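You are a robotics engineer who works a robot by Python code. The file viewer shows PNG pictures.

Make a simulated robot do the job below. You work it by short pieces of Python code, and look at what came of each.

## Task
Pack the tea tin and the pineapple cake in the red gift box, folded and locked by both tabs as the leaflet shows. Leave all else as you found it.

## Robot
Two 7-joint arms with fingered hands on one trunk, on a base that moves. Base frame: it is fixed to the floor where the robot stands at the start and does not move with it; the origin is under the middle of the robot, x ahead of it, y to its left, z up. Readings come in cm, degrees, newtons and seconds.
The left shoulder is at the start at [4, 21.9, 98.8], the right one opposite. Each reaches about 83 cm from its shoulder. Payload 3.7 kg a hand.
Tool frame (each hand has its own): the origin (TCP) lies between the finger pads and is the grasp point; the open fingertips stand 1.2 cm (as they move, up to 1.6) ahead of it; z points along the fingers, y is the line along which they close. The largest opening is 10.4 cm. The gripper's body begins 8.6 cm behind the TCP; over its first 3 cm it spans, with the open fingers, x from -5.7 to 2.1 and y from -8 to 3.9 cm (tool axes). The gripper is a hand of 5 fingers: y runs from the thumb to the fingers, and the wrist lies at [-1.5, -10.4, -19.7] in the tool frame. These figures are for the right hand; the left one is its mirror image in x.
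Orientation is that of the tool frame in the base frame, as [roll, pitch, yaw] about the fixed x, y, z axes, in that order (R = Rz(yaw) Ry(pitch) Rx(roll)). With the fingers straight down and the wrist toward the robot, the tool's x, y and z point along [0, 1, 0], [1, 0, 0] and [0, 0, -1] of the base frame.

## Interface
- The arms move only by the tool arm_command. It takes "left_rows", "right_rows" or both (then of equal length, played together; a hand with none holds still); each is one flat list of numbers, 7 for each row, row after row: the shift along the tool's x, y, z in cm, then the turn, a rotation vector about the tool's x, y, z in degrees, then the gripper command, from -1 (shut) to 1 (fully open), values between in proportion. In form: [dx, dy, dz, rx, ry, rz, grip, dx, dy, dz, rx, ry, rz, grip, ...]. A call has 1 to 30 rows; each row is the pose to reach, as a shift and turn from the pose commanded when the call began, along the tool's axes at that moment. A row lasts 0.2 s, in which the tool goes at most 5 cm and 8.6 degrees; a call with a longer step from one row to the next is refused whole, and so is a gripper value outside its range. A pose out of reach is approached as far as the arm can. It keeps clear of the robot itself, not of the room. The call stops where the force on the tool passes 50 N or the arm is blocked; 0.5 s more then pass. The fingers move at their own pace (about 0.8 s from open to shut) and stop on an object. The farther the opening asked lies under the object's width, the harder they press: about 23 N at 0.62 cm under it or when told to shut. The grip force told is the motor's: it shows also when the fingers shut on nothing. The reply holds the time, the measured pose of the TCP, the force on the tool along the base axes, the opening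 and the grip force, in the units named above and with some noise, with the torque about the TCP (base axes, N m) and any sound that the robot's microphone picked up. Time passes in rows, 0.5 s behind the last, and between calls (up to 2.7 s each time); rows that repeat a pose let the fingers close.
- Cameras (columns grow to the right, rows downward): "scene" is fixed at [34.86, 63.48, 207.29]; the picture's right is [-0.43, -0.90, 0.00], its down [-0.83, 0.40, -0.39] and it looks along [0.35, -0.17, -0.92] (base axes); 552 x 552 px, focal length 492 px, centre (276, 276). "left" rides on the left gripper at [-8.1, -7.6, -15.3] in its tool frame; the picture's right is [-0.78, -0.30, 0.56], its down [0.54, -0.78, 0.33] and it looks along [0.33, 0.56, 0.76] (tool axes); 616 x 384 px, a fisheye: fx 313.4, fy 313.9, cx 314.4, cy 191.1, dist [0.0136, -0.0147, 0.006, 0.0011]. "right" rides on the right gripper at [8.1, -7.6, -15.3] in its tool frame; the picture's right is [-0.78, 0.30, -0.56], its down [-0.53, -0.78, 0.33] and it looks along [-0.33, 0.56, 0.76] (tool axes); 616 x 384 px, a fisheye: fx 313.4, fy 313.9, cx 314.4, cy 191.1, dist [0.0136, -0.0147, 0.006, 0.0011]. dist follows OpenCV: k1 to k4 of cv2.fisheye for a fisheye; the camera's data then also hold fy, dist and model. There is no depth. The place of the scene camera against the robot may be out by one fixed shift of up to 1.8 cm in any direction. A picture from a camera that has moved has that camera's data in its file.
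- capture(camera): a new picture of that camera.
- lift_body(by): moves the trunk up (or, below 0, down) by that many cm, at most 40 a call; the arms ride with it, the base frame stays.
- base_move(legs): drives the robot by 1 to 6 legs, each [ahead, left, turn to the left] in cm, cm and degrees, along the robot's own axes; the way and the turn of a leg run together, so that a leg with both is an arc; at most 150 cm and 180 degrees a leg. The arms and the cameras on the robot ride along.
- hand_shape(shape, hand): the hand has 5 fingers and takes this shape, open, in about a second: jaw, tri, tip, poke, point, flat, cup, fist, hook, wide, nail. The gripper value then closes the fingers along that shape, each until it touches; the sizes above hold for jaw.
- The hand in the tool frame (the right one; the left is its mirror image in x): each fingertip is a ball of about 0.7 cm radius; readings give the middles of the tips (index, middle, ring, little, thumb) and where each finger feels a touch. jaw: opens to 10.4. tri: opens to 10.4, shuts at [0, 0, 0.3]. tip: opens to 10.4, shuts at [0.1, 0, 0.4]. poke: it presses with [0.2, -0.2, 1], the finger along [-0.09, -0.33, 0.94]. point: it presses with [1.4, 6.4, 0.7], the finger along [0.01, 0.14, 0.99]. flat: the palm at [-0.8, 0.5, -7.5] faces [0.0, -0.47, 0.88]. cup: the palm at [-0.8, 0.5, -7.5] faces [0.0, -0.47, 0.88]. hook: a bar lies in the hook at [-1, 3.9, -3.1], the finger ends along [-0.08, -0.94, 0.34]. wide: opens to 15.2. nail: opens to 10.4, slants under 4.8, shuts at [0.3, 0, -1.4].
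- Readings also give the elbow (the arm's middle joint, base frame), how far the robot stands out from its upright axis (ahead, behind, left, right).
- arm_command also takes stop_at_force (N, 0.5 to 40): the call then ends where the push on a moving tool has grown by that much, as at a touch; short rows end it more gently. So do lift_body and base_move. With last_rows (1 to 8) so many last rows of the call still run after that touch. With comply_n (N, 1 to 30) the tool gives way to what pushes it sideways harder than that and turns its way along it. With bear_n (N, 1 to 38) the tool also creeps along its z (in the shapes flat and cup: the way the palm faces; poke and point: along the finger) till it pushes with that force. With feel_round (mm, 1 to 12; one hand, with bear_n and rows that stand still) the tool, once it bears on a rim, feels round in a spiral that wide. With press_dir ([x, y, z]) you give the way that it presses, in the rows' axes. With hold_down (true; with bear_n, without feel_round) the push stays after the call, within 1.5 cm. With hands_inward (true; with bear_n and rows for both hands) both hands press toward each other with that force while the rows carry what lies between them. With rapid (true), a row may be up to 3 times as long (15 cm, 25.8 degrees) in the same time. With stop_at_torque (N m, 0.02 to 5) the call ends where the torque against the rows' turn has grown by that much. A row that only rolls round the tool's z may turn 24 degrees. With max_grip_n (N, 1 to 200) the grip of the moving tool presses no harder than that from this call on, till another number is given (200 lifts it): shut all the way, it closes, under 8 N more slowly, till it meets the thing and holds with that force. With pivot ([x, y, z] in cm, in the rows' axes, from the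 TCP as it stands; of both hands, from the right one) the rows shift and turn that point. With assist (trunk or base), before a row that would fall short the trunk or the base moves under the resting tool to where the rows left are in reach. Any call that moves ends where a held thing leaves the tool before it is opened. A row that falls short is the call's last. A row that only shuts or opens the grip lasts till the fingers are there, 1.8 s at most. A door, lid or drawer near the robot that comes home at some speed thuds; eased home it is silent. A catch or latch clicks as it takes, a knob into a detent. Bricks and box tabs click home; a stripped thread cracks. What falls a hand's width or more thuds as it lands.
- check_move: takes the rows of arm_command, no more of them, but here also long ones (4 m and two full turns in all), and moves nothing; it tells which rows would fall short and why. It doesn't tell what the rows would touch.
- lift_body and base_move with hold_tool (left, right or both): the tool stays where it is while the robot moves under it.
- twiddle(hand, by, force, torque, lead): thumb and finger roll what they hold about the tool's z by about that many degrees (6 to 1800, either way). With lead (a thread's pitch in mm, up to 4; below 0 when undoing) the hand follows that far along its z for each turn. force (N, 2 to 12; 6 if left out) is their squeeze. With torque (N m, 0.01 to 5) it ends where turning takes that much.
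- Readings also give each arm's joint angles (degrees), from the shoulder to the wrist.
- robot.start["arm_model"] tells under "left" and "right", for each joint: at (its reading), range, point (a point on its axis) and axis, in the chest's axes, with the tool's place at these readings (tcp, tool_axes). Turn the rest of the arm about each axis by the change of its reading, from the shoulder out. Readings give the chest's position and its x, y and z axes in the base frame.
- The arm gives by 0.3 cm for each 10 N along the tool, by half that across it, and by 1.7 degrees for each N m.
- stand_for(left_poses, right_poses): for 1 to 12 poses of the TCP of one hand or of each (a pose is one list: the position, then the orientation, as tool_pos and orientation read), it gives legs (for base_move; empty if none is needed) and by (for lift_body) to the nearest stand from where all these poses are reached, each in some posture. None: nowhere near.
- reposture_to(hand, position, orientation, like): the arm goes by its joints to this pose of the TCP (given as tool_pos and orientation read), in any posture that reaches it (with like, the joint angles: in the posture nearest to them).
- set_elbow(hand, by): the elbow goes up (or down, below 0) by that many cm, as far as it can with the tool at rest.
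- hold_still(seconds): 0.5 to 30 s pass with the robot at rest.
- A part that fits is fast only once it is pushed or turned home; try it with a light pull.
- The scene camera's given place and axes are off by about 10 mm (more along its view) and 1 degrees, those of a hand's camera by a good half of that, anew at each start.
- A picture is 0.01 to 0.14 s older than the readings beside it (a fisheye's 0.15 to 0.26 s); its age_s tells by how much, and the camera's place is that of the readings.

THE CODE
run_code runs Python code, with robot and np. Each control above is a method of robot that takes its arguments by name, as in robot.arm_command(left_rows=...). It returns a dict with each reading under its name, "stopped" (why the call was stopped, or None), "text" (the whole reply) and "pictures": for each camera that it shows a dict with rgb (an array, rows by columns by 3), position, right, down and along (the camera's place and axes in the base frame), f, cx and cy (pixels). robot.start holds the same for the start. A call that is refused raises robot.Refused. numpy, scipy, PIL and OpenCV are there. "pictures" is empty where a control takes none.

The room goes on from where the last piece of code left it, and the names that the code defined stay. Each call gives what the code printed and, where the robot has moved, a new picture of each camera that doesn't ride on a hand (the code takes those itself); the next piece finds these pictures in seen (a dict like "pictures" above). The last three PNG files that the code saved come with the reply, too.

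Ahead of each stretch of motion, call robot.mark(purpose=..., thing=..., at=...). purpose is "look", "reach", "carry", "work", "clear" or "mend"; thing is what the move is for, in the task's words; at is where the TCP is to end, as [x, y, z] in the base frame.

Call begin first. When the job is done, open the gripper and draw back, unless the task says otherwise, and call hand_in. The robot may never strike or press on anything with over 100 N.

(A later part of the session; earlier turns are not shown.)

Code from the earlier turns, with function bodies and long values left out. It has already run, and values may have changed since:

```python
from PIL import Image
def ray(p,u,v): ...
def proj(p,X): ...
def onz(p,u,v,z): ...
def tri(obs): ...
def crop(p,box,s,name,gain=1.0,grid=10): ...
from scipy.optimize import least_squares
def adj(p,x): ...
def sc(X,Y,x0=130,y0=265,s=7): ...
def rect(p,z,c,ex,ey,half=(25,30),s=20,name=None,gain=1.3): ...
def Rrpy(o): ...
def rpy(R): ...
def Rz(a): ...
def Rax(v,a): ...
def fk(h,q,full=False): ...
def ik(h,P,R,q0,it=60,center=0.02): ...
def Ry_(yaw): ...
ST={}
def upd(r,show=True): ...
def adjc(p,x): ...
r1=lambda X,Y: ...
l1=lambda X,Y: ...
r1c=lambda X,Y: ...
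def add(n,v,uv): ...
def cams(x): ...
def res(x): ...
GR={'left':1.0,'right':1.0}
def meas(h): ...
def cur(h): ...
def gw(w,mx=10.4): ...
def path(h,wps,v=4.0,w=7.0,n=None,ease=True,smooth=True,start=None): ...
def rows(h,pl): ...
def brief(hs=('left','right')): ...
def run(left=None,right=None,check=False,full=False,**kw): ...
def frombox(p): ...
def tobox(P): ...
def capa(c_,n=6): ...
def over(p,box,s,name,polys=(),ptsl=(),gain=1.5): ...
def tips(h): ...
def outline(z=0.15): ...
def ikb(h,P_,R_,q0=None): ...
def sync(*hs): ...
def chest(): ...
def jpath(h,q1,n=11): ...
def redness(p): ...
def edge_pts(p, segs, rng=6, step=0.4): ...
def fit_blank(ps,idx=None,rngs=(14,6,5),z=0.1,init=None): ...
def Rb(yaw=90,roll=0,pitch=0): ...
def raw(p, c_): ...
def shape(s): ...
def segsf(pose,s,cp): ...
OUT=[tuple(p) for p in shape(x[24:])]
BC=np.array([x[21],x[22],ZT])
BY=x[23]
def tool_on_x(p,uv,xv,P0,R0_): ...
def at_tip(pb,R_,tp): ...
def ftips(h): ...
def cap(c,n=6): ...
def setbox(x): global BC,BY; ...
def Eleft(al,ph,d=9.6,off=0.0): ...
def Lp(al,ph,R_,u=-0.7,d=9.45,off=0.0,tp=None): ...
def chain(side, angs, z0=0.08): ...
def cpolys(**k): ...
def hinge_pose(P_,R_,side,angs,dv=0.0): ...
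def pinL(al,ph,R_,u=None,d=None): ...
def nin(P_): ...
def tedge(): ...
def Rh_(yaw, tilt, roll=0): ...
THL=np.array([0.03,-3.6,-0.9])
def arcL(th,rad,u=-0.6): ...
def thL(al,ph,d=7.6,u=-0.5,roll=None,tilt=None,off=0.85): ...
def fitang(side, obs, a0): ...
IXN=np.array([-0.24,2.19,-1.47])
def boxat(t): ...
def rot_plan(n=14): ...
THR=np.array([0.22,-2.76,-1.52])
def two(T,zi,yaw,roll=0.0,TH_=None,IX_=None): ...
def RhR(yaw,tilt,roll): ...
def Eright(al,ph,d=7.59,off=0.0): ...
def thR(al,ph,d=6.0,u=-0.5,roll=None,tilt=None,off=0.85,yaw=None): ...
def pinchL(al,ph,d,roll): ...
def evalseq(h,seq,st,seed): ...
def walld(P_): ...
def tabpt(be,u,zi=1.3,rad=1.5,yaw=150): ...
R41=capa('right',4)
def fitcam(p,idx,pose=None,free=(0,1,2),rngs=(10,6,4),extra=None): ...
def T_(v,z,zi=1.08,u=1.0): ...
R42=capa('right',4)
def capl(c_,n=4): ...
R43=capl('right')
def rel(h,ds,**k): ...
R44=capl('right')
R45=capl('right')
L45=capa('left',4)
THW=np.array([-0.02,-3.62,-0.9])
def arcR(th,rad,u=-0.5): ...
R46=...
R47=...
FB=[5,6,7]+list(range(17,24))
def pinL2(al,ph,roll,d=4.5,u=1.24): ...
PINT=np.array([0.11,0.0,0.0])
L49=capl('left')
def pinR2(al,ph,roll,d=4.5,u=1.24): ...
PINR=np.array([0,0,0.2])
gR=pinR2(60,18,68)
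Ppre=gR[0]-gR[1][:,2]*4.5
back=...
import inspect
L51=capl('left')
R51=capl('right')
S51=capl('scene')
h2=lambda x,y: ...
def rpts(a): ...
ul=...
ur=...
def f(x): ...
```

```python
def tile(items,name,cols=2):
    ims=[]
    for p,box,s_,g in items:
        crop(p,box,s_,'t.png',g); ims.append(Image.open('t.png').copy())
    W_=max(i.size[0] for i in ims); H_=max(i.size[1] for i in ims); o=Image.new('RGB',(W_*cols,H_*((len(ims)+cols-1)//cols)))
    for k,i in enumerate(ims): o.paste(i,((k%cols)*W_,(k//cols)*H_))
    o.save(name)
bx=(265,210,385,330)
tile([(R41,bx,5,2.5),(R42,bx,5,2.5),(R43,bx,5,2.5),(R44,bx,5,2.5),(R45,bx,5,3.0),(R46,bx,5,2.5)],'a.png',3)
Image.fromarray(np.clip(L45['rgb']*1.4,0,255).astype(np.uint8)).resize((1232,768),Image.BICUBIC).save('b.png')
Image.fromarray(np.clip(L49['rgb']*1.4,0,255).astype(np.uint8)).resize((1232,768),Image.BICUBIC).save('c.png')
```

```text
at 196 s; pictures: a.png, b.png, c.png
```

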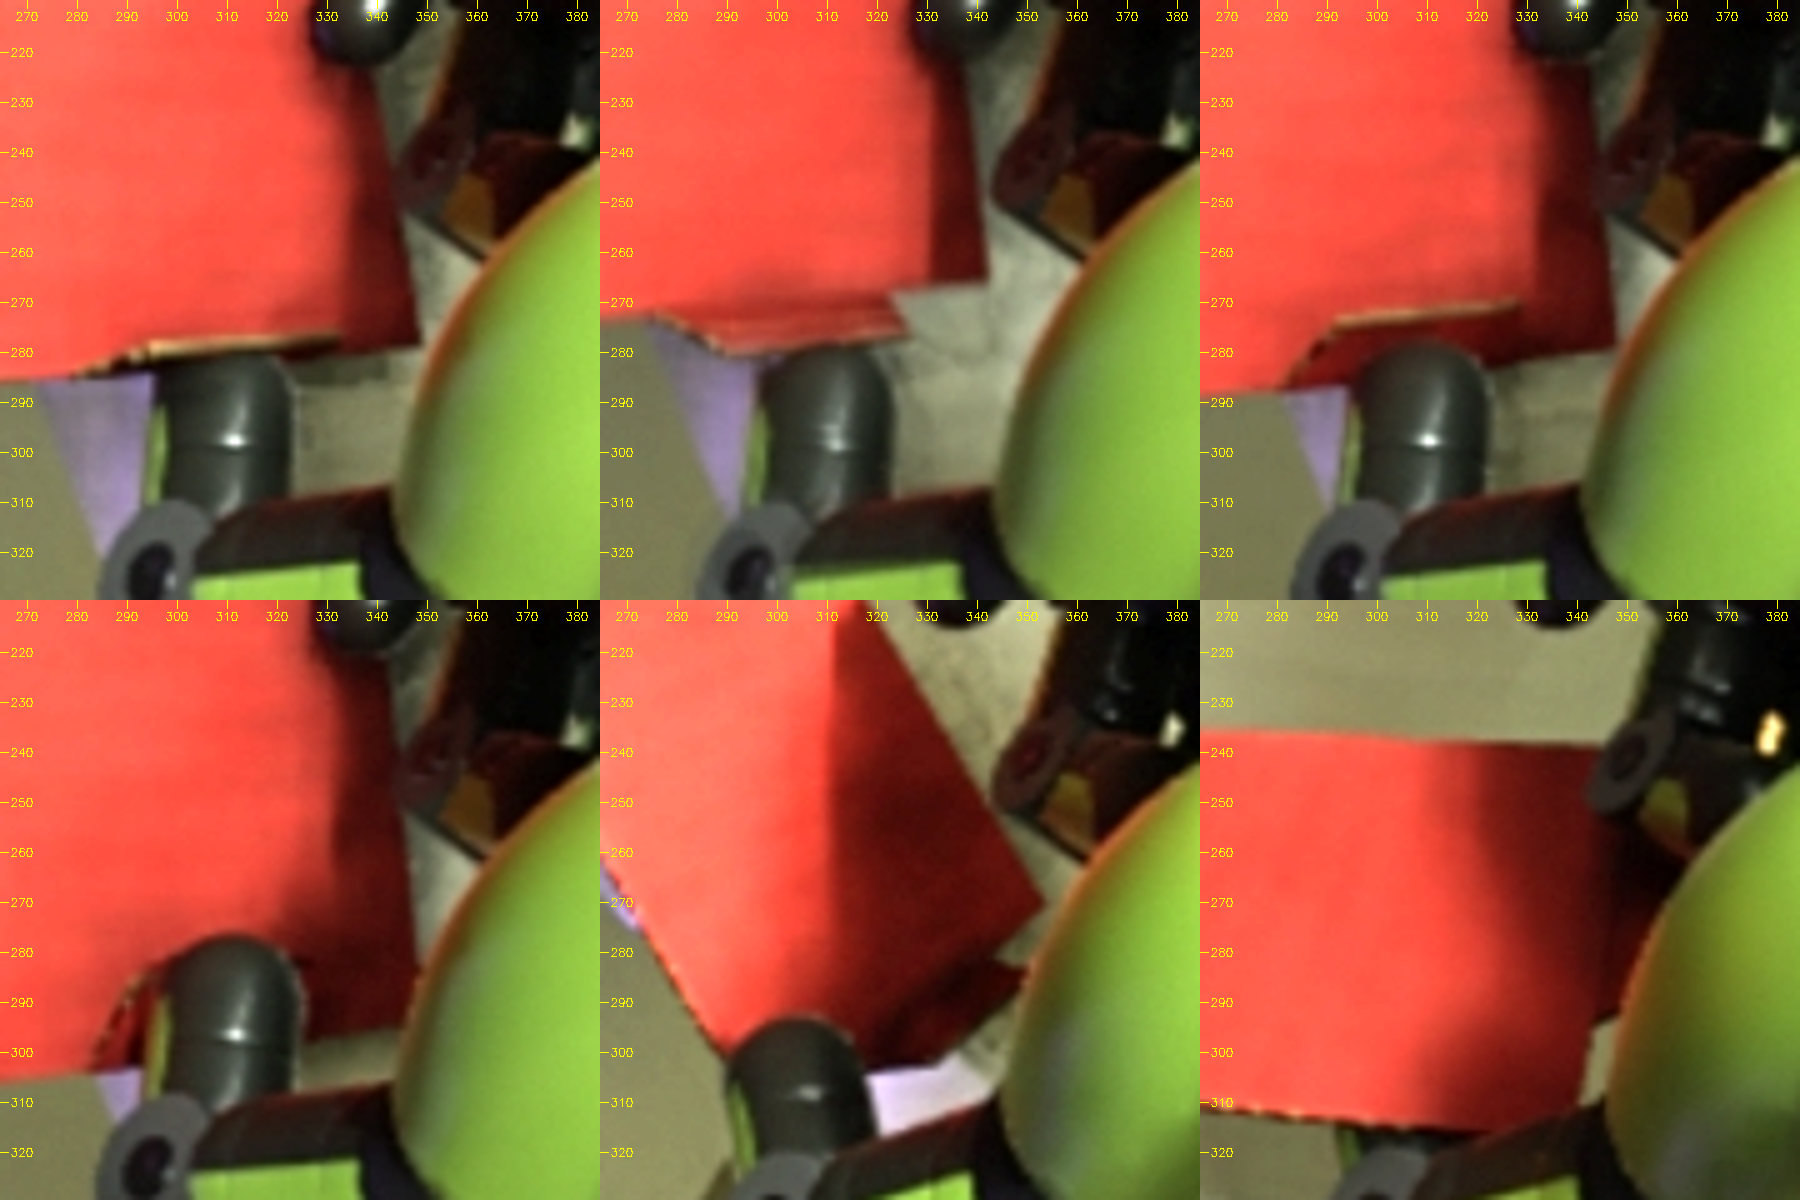

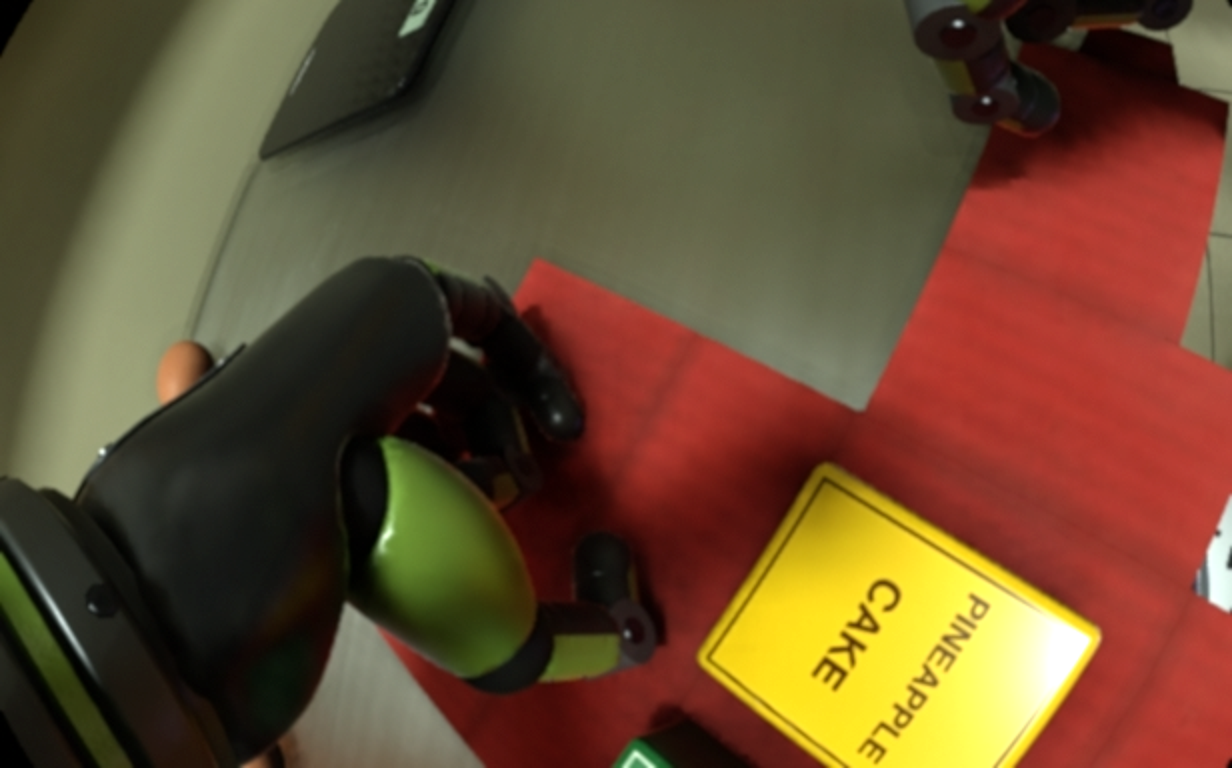

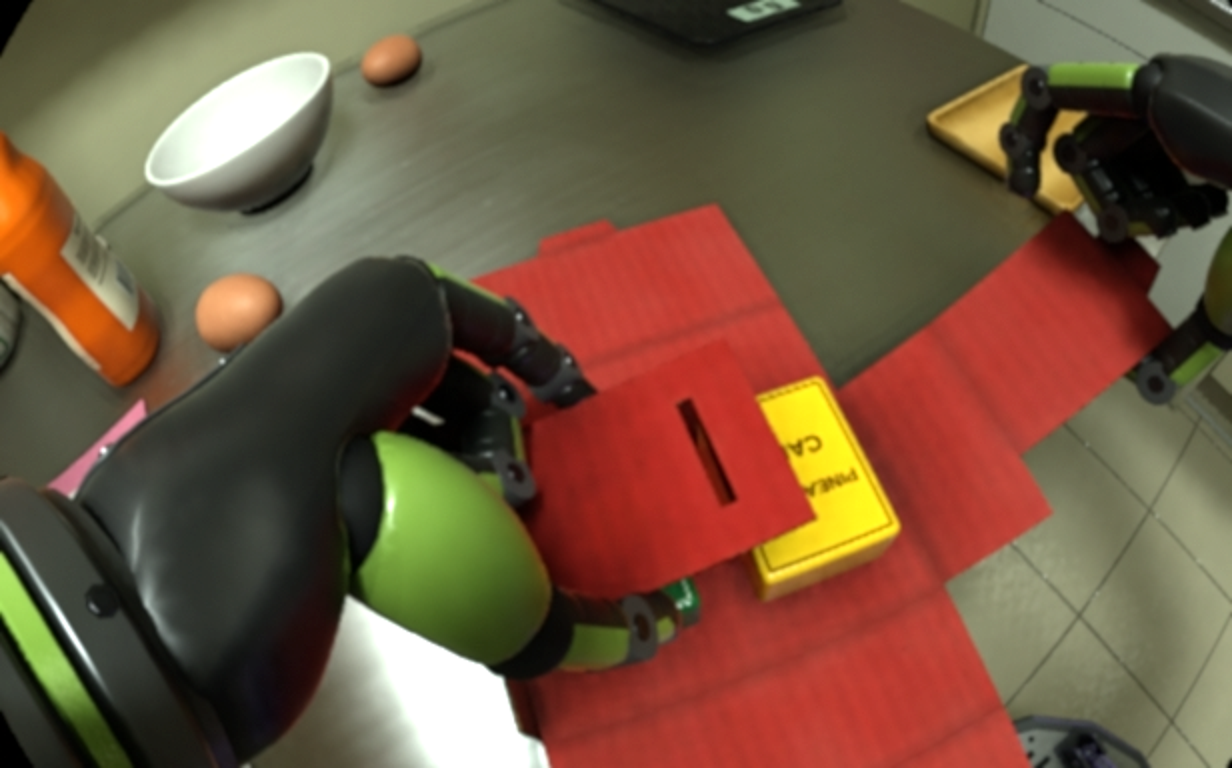

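```python
print(np.array(ST['left_fingertips']))
for P_,R_ in back: print(tobox(P_),'thumb',tobox(P_+R_@THW),'idx',tobox(P_+R_@np.array([0.04,3.61,-0.85])))
for ph in (0,13,25):
  for al in (55,62,68): print(al,ph,Eright(al,ph,5.0),Eright(al,ph,7.59))
sync('right'); pl2=path('right',back,v=2.5,w=6); print(len(pl2))
run(right=pl2,check=True)
for al,ph,ro in [(62,13,68),(70,50,50),(58,108,36),(90,80,34),(90,90,32)]:
    P_,R_=pinR2(al,ph,ro,5.0); print(al,ph,ro,ikb('right',P_,R_),'cam',tobox(P_+R_@np.array([8.1,-7.6,-15.3])))
```

```text
[[ 0.    3.55  0.39]
 [ 0.87 -0.34 -5.29]
 [ 2.56 -0.66 -6.01]
 [ 3.63 -0.78 -6.6 ]
 [ 0.01 -3.67  0.29]]
[ 3.22 -4.05  9.83] thumb [-0.5  -4.33  9.71] idx [ 6.56 -5.04 11.09]
[ 3.22 -8.31 10.26] thumb [-0.5  -8.64 10.23] idx [ 6.62 -9.38 11.28]
[  2.88 -12.22   9.66] thumb [ -0.8 -12.8   9.8] idx [  6.4  -13.17  10.35]
[  1.24 -15.24  10.39] thumb [ -2.38 -16.08  10.71] idx [  4.85 -16.01  10.75]
55 0 [-13.16   8.1 ] [-14.65  10.22]
62 0 [-12.15   8.73] [-13.36  11.01]
68 0 [-11.22   9.16] [-12.19  11.56]
55 13 [-12.17   8.64] [-13.14  11.04]
62 13 [-11.09   9.14] [-11.76  11.64]
68 13 [-10.13   9.46] [-10.53  12.02]
55 25 [-11.16   8.93] [-11.61  11.48]
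62 25 [-10.06   9.3 ] [-10.2   11.89]
68 25 [-9.09  9.52] [-8.95 12.1 ]
7
CHECK 7 every row is in reach
right fingertips at the last pose, as now bent (base frame): [[56.6, 52.1, 92.6], [51.2, 51.1, 93.2], [50.0, 50.3, 92.0], [49.4, 49.6, 91.2], [50.9, 56.1, 92.6]]
62 13 68 (array([  67.,   29.,  -66.,  121., -152.,   57.,  -54.]), np.float64(0.0), 12, array([21., 27., 87.])) cam [ -6.36 -22.43  22.46]
70 50 50 (array([ 100.,   19.,  -91.,  110., -134.,   59.,  -46.]), np.float64(0.0), 30, array([ 26.,  30., 103.])) cam [ -6.36 -13.36  25.08]
58 108 36 (array([ 106.,   10.,  -97.,  102., -124.,   63.,  -54.]), np.float64(0.0), 33, array([ 29.,  34., 106.])) cam [-6.36 -7.79 22.66]
90 80 34 (array([ 108.,    4.,  -98.,   95., -120.,   63.,  -56.]), np.float64(0.0), 27, array([ 30.,  37., 107.])) cam [-6.36 -4.59 23.12]
90 90 32 (array([ 107.,    3.,  -98.,   94., -119.,   64.,  -57.]), np.float64(0.0), 26, array([ 30.,  37., 107.])) cam [-6.36 -3.9  22.31]
at 196 s; pictures: scene
```

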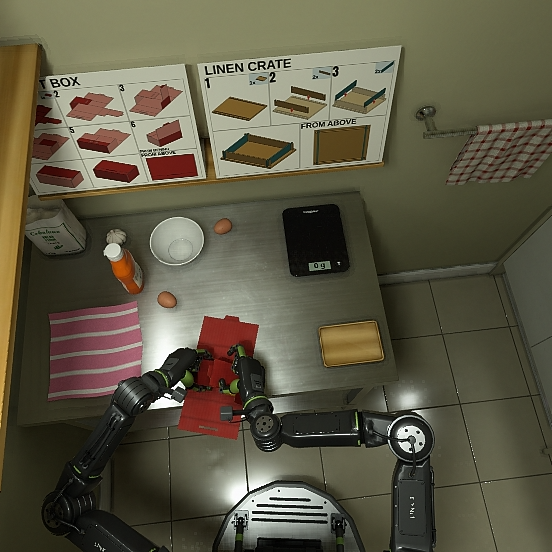

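```python
robot.mark(purpose='reach',thing='right flap of the red gift box',at=[float(x) for x in back[-1][0]])
sync('right'); pl2=path('right',back,v=2.2,w=6)
r=run(right=pl2); ftips('right')
if r['stopped'] is None:
    r=robot.hand_shape(shape='tip',hand='right'); upd(r,False); GR['right']=1.0; brief(['right']); print(np.array(ST['right_fingertips']))
L52=capl('left'); R52=capl('right')
def big(p,name,g=1.3): Image.fromarray(np.clip(p['rgb']*g,0,255).astype(np.uint8)).resize((1232,768),Image.BICUBIC).save(name)
big(L52,'a.png'); big(R52,'b.png')
```

```text
t 197.5 stopped None {}
right pos [54.18 54.79 92.33] box [  1.19 -15.11  10.43] rpy [-179.2, -67.8, 52.7] F [-1.0, -0.5, 0.5] w 5.56 gf 0.0 q [  96.   40.  -94.  126. -154.   44.  -28.] el [ 17.  22. 100.]
right index [  4.8  -15.89  10.77] thumb [ -2.38 -16.    10.82] tool [0.04, 3.61, -0.85] [0.0, -3.57, -0.98]
right pos [54.22 54.82 92.16] box [  1.2  -15.06  10.26] rpy [-179.5, -67.7, 52.9] F [-0.8, -0.6, -0.4] w 9.53 gf 0.0 q [  96.   40.  -94.  126. -154.   44.  -28.] el [ 17.  22. 100.]
[[ 0.01  5.58  0.34]
 [-0.9  -0.34 -4.67]
 [-2.49 -0.71 -5.51]
 [-3.64 -0.81 -6.08]
 [-0.03 -5.93  0.19]]
at 203 s; pictures: scene, a.png, b.png
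```

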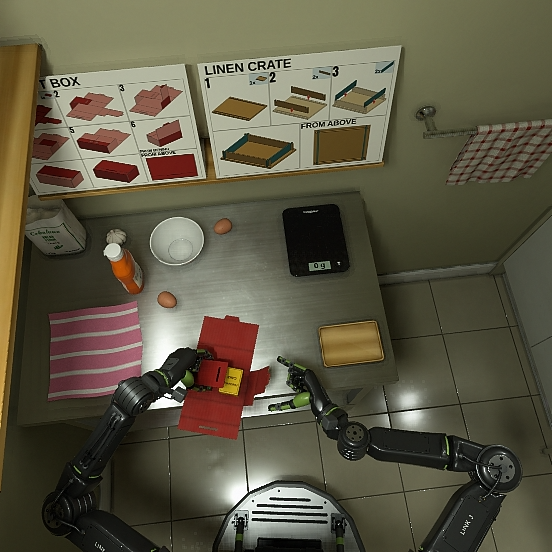

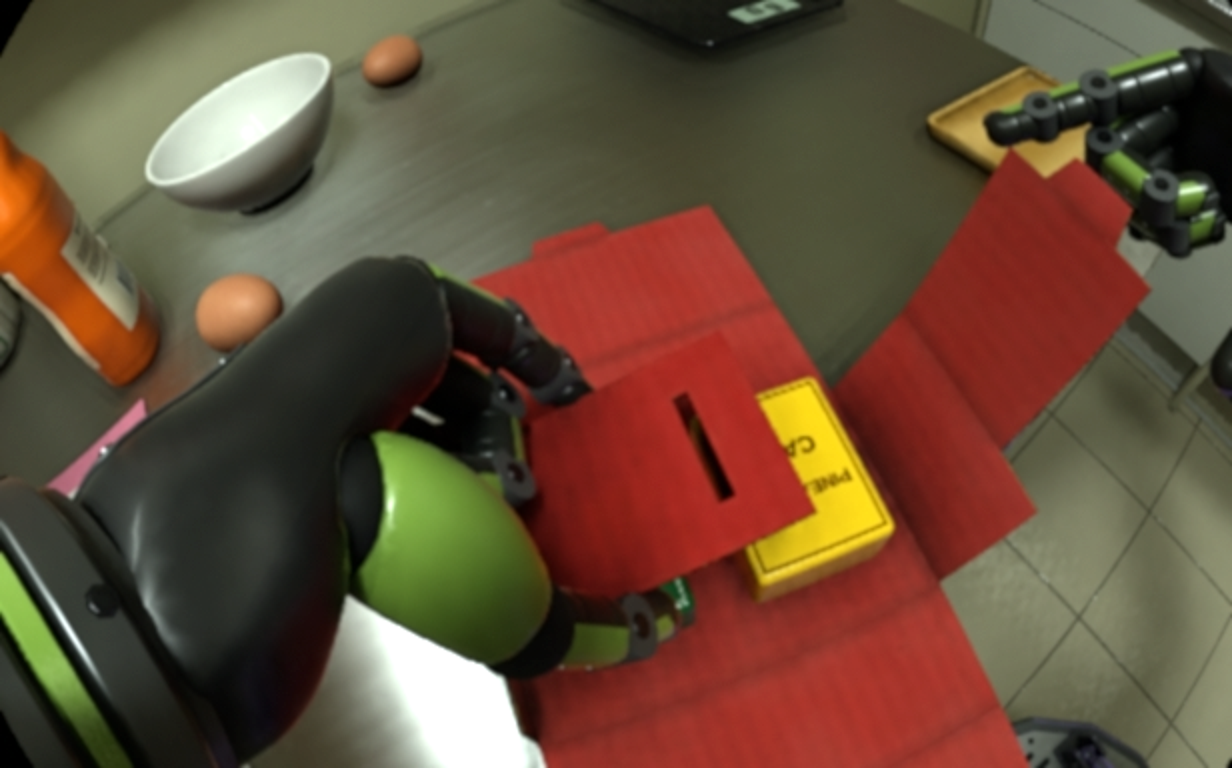

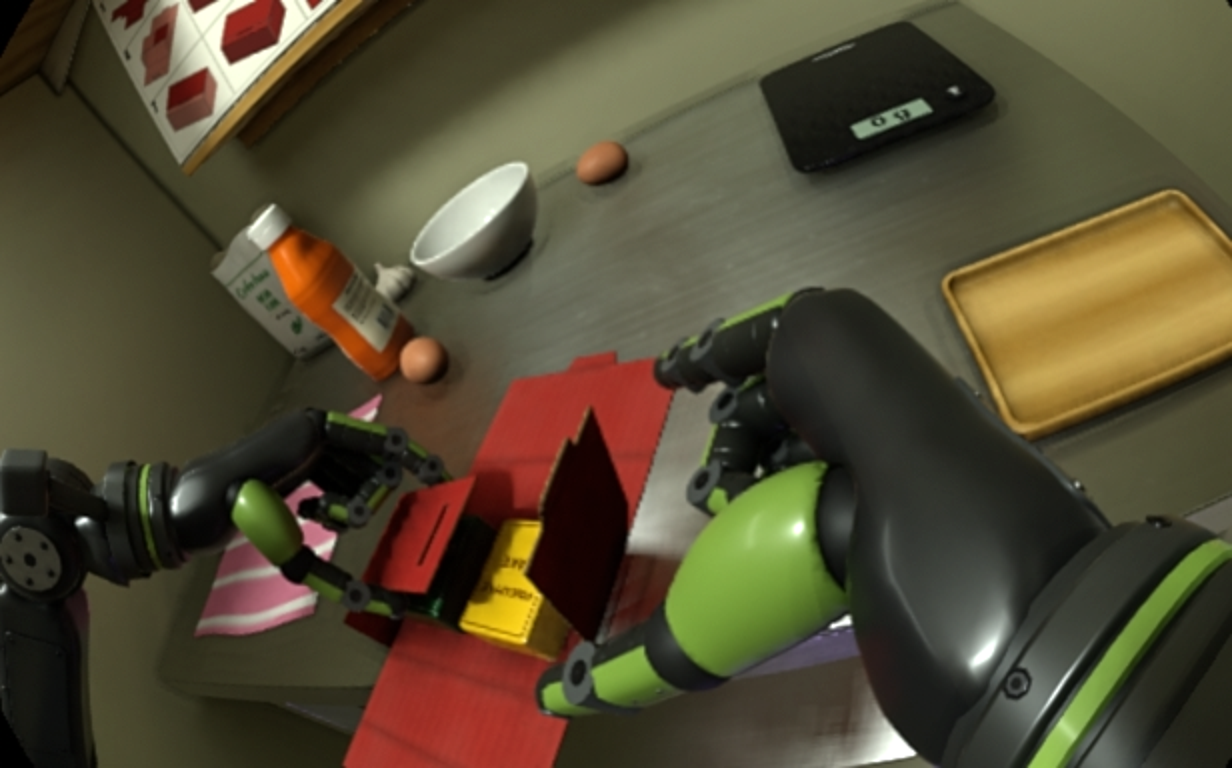

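```python
xl=fit_blank([L52],FB); xr=fit_blank([R52],FB); print(BC,BY)
pp=[('flap far',(1010,149),(591,407)),('flap near',(1151,289),(527,574)),('tip far',(1079,158),(566,438)),('tip near',(1132,205),(540,505)),('hinge near',(1003,447),(590,643)),('hinge far',(905,314),(627,510)),('Lflap far',(724,333),(476,477)),('Lflap near',(815,511),(428,592))]
for nm,a,b in pp:
    X,e=tri([(L52,*h2(*a)),(R52,*h2(*b))]); print(nm,tobox(X),e)
aR=fitang('R',[(L52,1,2,h2(1010,149)),(L52,1,1,h2(1151,289)),(R52,1,2,h2(591,407)),(R52,1,1,h2(527,574)),(L52,1,0,h2(1003,447)),(R52,1,0,h2(590,643)),(L52,0,1,h2(1036,512))],[60,15])
aL=fitang('L',[(L52,1,2,h2(724,333)),(L52,1,1,h2(815,511)),(R52,1,2,h2(476,477)),(R52,1,1,h2(428,592))],[90,80])
over(L52,(240,60,616,330),4,'a.png',cpolys(L=aL,R=list(aR)+[0]),gain=1.3)
over(R52,(160,170,360,350),6,'b.png',cpolys(L=aL,R=list(aR)+[0]),gain=1.6)
```

```text
fit [ 62.18  67.8  -35.8 ] n [79] med 0.17
fit [ 63.    67.77 -36.3 ] n [76] med 0.23
[62.18 67.66 81.9 ] -36.346594502821226
flap far [  4.59 -12.55  11.15] [0.13, 0.13]
flap near [ -1.81 -12.65  11.18] [0.11, 0.11]
tip far [  2.46 -13.2   12.29] [0.12, 0.12]
tip near [  0.12 -13.21  12.31] [0.01, 0.01]
hinge near [ -1.85 -10.16   4.11] [0.04, 0.04]
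hinge far [ 4.34 -9.85  4.23] [0.07, 0.07]
Lflap far [ 4.33 -2.26  6.88] [0.21, 0.21]
Lflap near [-1.86 -2.23  6.7 ] [0.14, 0.14]
R angles [57.56 13.14] res [ 2.  -2.3  1.4 -0.7 -0.3  2.3 -2.3  3.5  0.1  1.2 -0.9  1.7  2.5 -0.5]
L angles [95.42 72.18] res [-2.1 -2.5  0.1 -0.8  1.8  2.1 -0.5  2.6]
at 203 s; pictures: a.png, b.png
```

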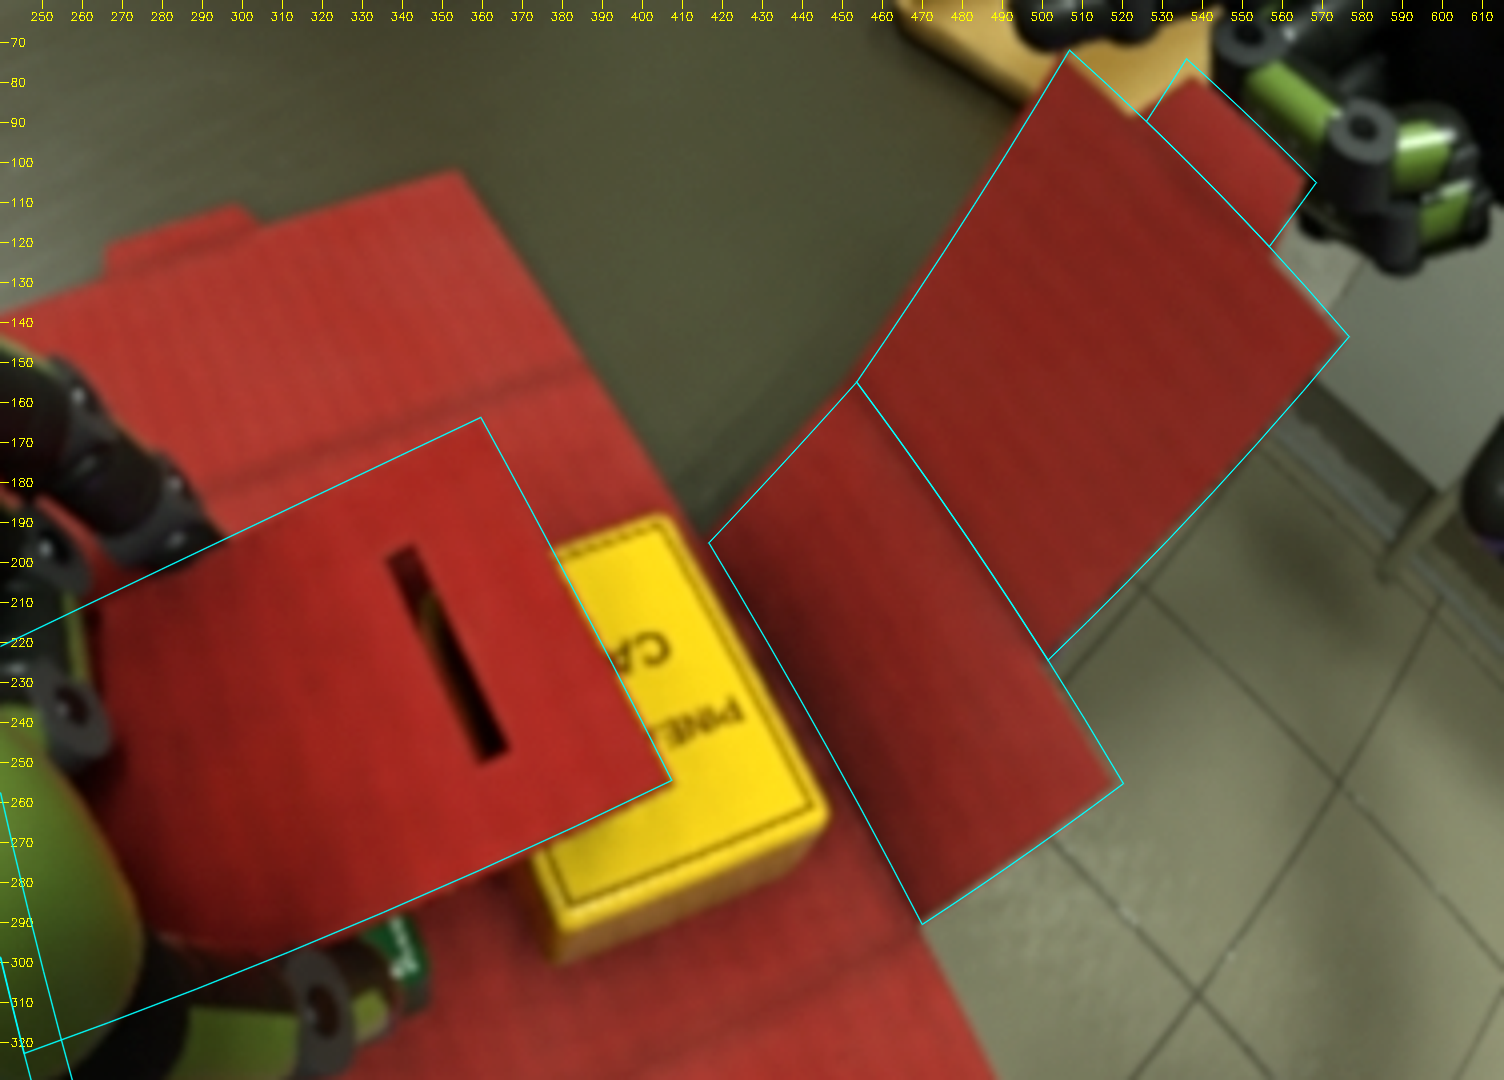

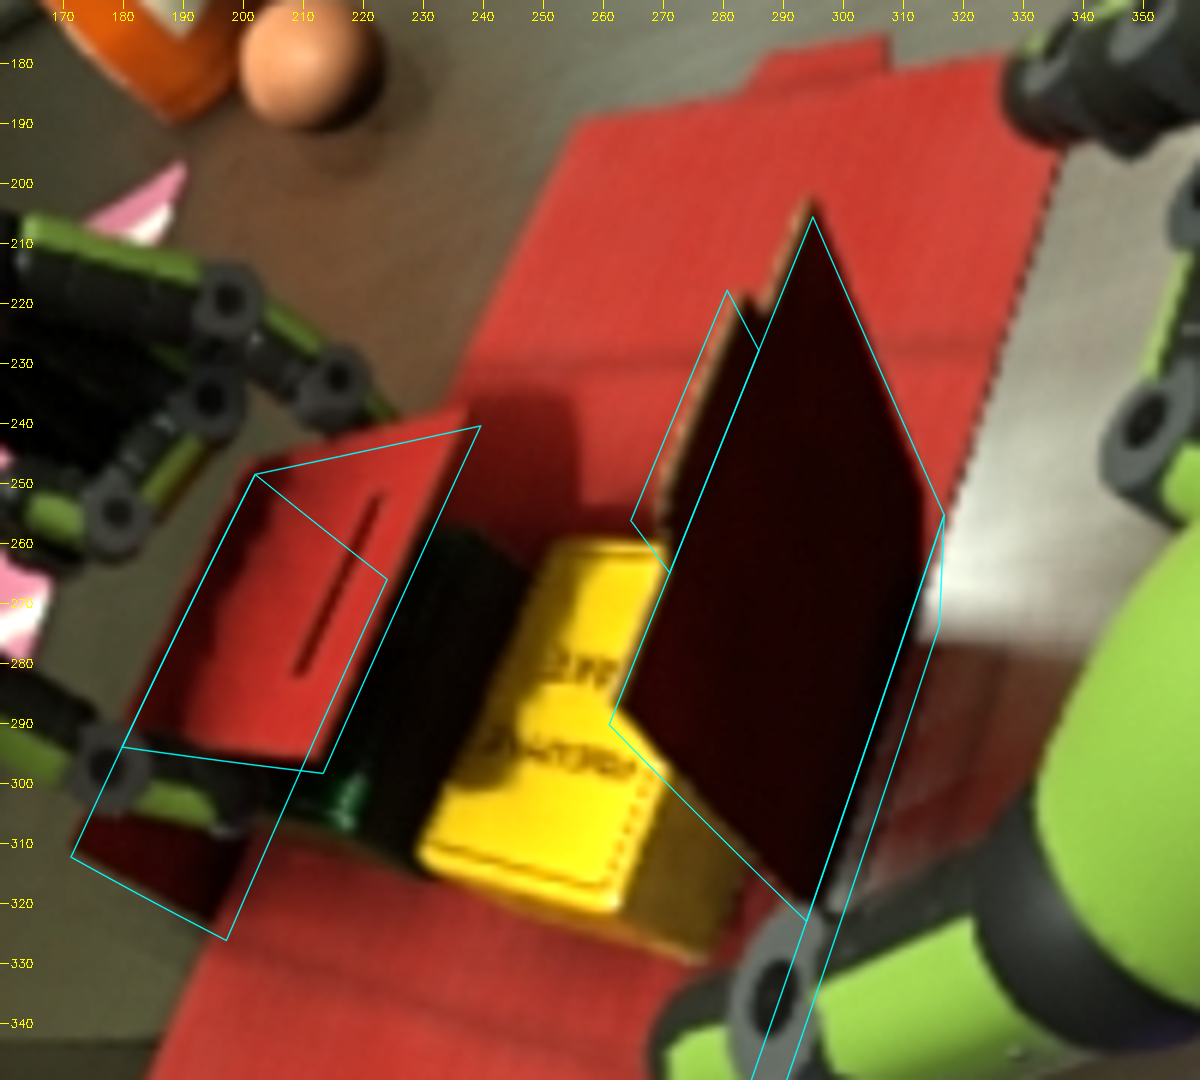

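```python
PINR=np.array([0,0,-0.15]); DR=4.8
gR=pinR2(57.6,13.1,68,DR,1.33)
robot.mark(purpose='reach',thing='right flap of the red gift box',at=[float(x) for x in gR[0]])
sync('right'); pl=path('right',[(gR[0],gR[1],gw(8.0))],v=1.2)
pl+= [(gR[0],gR[1],gw(5.0))]*2
r=run(right=pl,max_grip_n=4); ftips('right'); ftips('left')
L53=capl('left'); R53=capl('right'); big(L53,'a.png'); big(R53,'b.png')
```

```text
t 206.3 stopped None {}
right pos [56.46 57.5  90.77] box [  1.42 -11.57   8.87] rpy [179.5, -68.1, 54.3] F [-0.7, -0.5, -0.6] w 5.27 gf 3.9 q [  92.   34.  -93.  121. -158.   46.  -27.] el [20. 24. 98.]
    right_mean force [-0.31, 0.57, -0.18]
    right_touch [[0.03, 3.37, -1.14], None, None, None, [-0.17, -3.06, -0.86]]
right index [  4.72 -11.23   8.77] thumb [ -1.86 -11.3    8.69] tool [0.02, 3.3, 0.35] [-0.05, -3.28, 0.33]
  touch [array([  4.79, -12.61,   9.34]), None, None, None, array([ -1.64, -12.44,   9.02])]
left index [4.86 2.54 4.94] thumb [-2.19  2.74  4.97] tool [-0.01, 3.38, 0.41] [0.01, -3.67, 0.29]
  touch [array([4.65, 2.79, 5.68]), None, None, None, array([-1.86,  3.13,  5.7 ])]
at 206 s; pictures: scene, a.png, b.png
```

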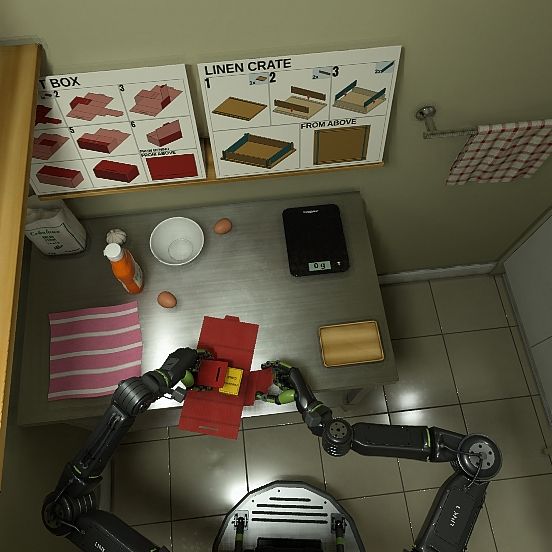

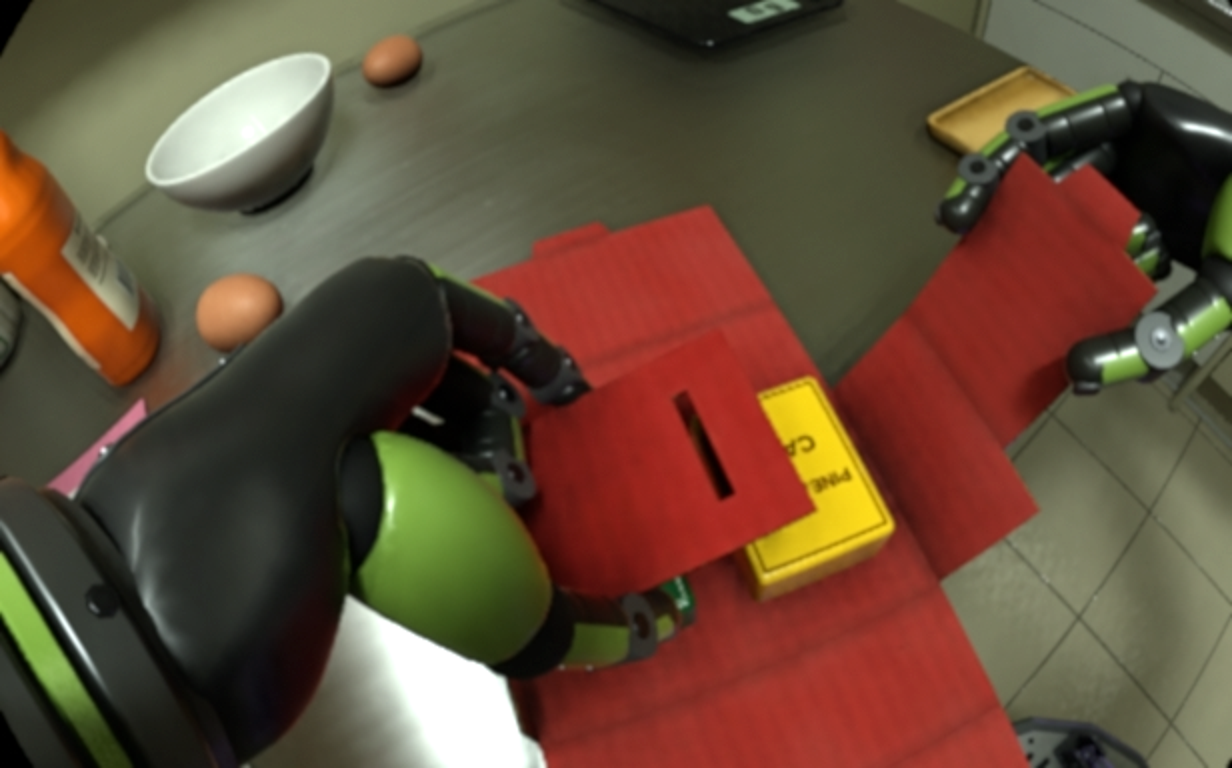

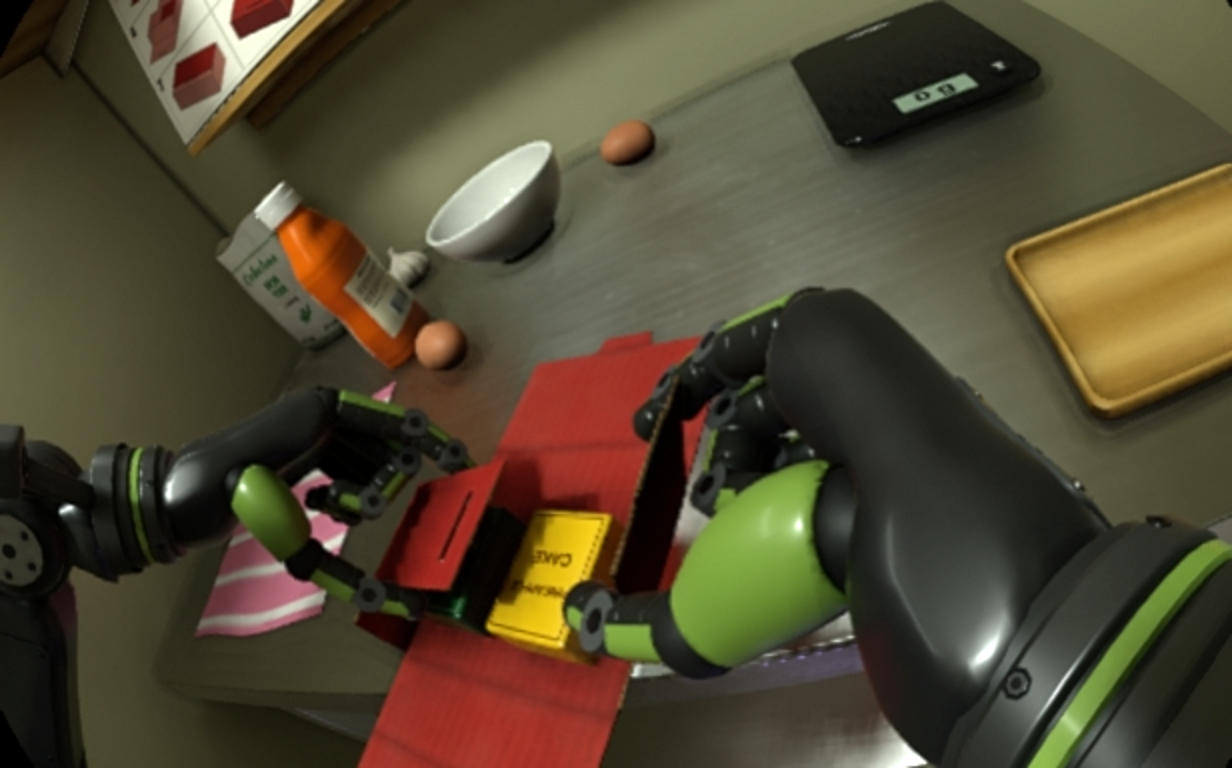

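```python
PINR=np.array([-0.05,0,-0.85]); DR=3.9
gR=pinR2(57.6,13.1,68,DR,1.38); P0,R0_=cur('right'); print(tobox(P0),tobox(gR[0]))
robot.mark(purpose='mend',thing='right flap of the red gift box',at=[float(x) for x in gR[0]])
pl=[(P0,R0_,gw(7.4))]+[(P0+(gR[0]-P0)*t,gR[1],gw(7.4)) for t in (0.5,1.0)]+[(gR[0],gR[1],gw(5.0))]*2
r=run(right=pl,max_grip_n=4); ftips('right'); ftips('left')
L54=capl('left'); R54=capl('right'); big(L54,'a.png'); big(R54,'b.png')
```

```text
[  1.33 -11.56   8.6 ] [  1.38 -10.6    7.54]
t 209.4 stopped None {}
right pos [57.06 58.14 89.5 ] box [  1.52 -10.7    7.6 ] rpy [179.7, -68.2, 54.2] F [0.1, -0.2, -0.6] w 4.8 gf 0.7 q [  91.   32.  -94.  120. -161.   47.  -25.] el [21. 25. 98.]
    right_mean force [0.01, -0.04, -0.1]
    right_touch [[-0.04, 3.21, -1.74], None, None, None, [0.1, -3.34, -1.84]]
right index [  4.48 -10.28   7.44] thumb [ -1.84 -10.47   7.47] tool [0.0, 2.96, 0.44] [-0.02, -3.36, 0.28]
  touch [array([  4.74, -12.32,   8.22]), None, None, None, array([ -1.81, -12.39,   8.37])]
left index [4.77 2.55 4.96] thumb [-2.2   2.74  4.96] tool [0.0, 3.3, 0.39] [0.01, -3.67, 0.29]
  touch [array([4.53, 2.85, 5.87]), None, None, None, array([-1.85,  3.05,  5.61])]
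at 209 s; pictures: scene, a.png, b.png
```

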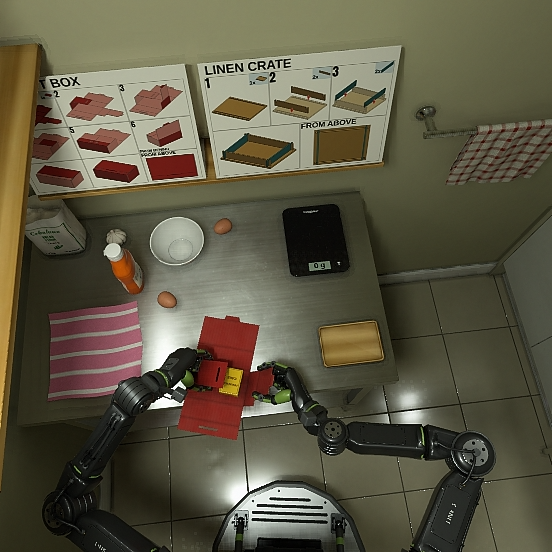

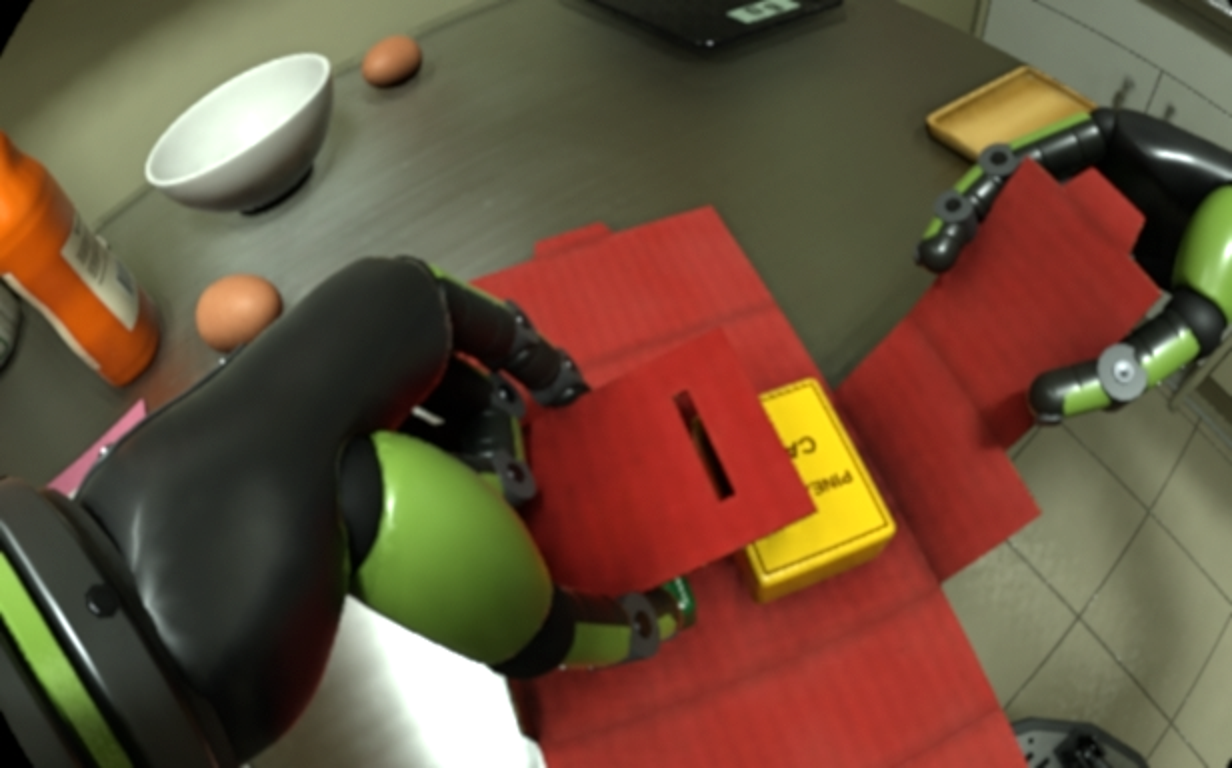

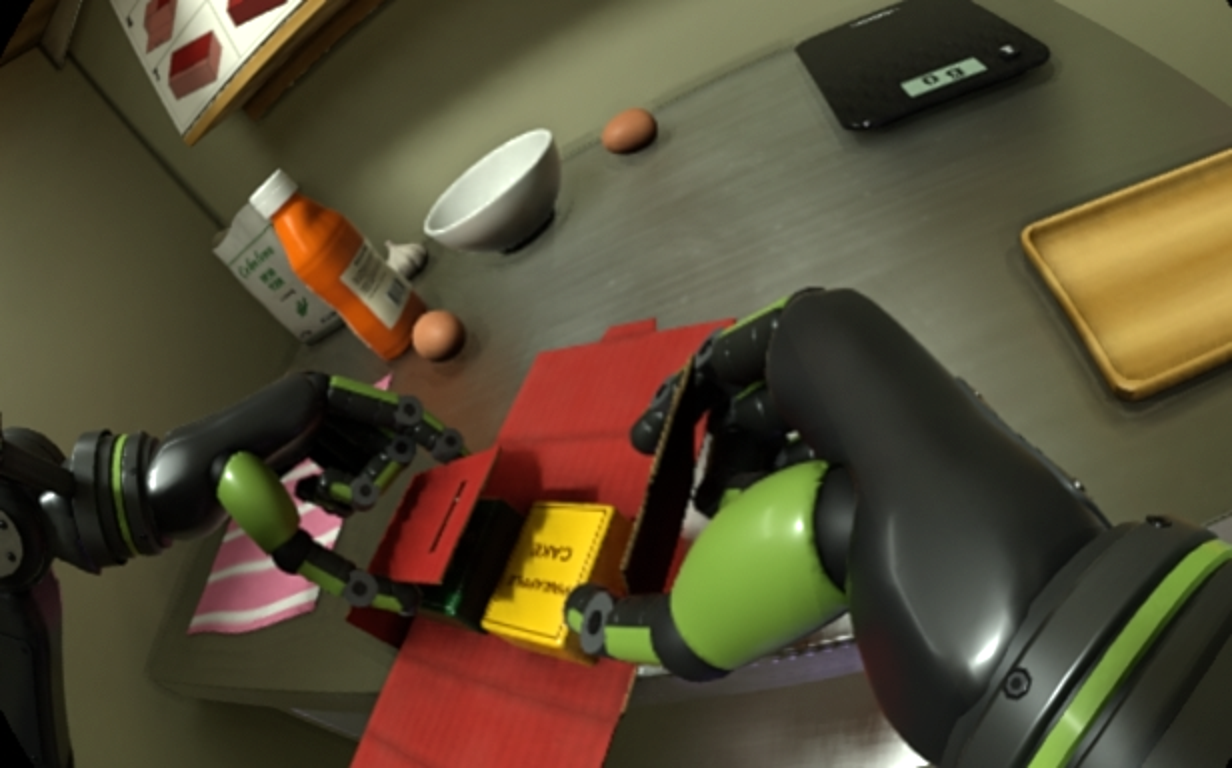

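```python
PINR=np.array([0,0,0.28]); DR=4.2
gR=pinR2(57.6,13.1,68,DR,1.40); P0,R0_=cur('right'); print(tobox(P0),tobox(gR[0]))
robot.mark(purpose='mend',thing='right flap of the red gift box',at=[float(x) for x in gR[0]])
pl=[(P0,R0_,gw(7.8))]+[(P0+(gR[0]-P0)*t,gR[1],gw(7.8)) for t in (0.55,1.0,1.0)]+[(gR[0],gR[1],gw(5.0))]*2
r=run(right=pl,max_grip_n=3); ftips('right'); ftips('left')
tc=ST['right_touch']; ok=tc[0] is not None and tc[4] is not None and min(tc[0][2],tc[4][2])>-0.35 and ST['right_width']>5.8
print('grip ok',ok)
L55=capl('left',2); R55=capl('right',2); big(L55,'a.png'); big(R55,'b.png')
```

```text
[  1.38 -10.6    7.54] [  1.4  -11.76   8.2 ]
t 212.3 stopped None {}
right pos [56.37 57.3  90.3 ] box [  1.47 -11.79   8.4 ] rpy [179.7, -68.2, 54.2] F [-0.1, -0.6, 0.0] w 5.31 gf 2.7 q [  92.   34.  -94.  121. -159.   46.  -26.] el [20. 24. 98.]
    right_mean force [-0.16, -0.02, 0.22]
    right_touch [[0.09, 3.32, -1.28], None, None, None, [-0.24, -3.19, -0.79]]
right index [  4.78 -11.39   8.26] thumb [ -1.89 -11.55   8.27] tool [0.01, 3.32, 0.41] [-0.02, -3.36, 0.28]
  touch [array([  4.79, -12.93,   8.97]), None, None, None, array([ -1.72, -12.63,   8.47])]
left index [4.78 2.57 4.95] thumb [-2.18  2.74  4.97] tool [0.0, 3.3, 0.39] [0.01, -3.67, 0.29]
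  touch [array([4.62, 2.96, 5.75]), None, None, None, array([-1.83,  3.14,  5.79])]
grip ok False
at 212 s; pictures: scene, a.png, b.png
```

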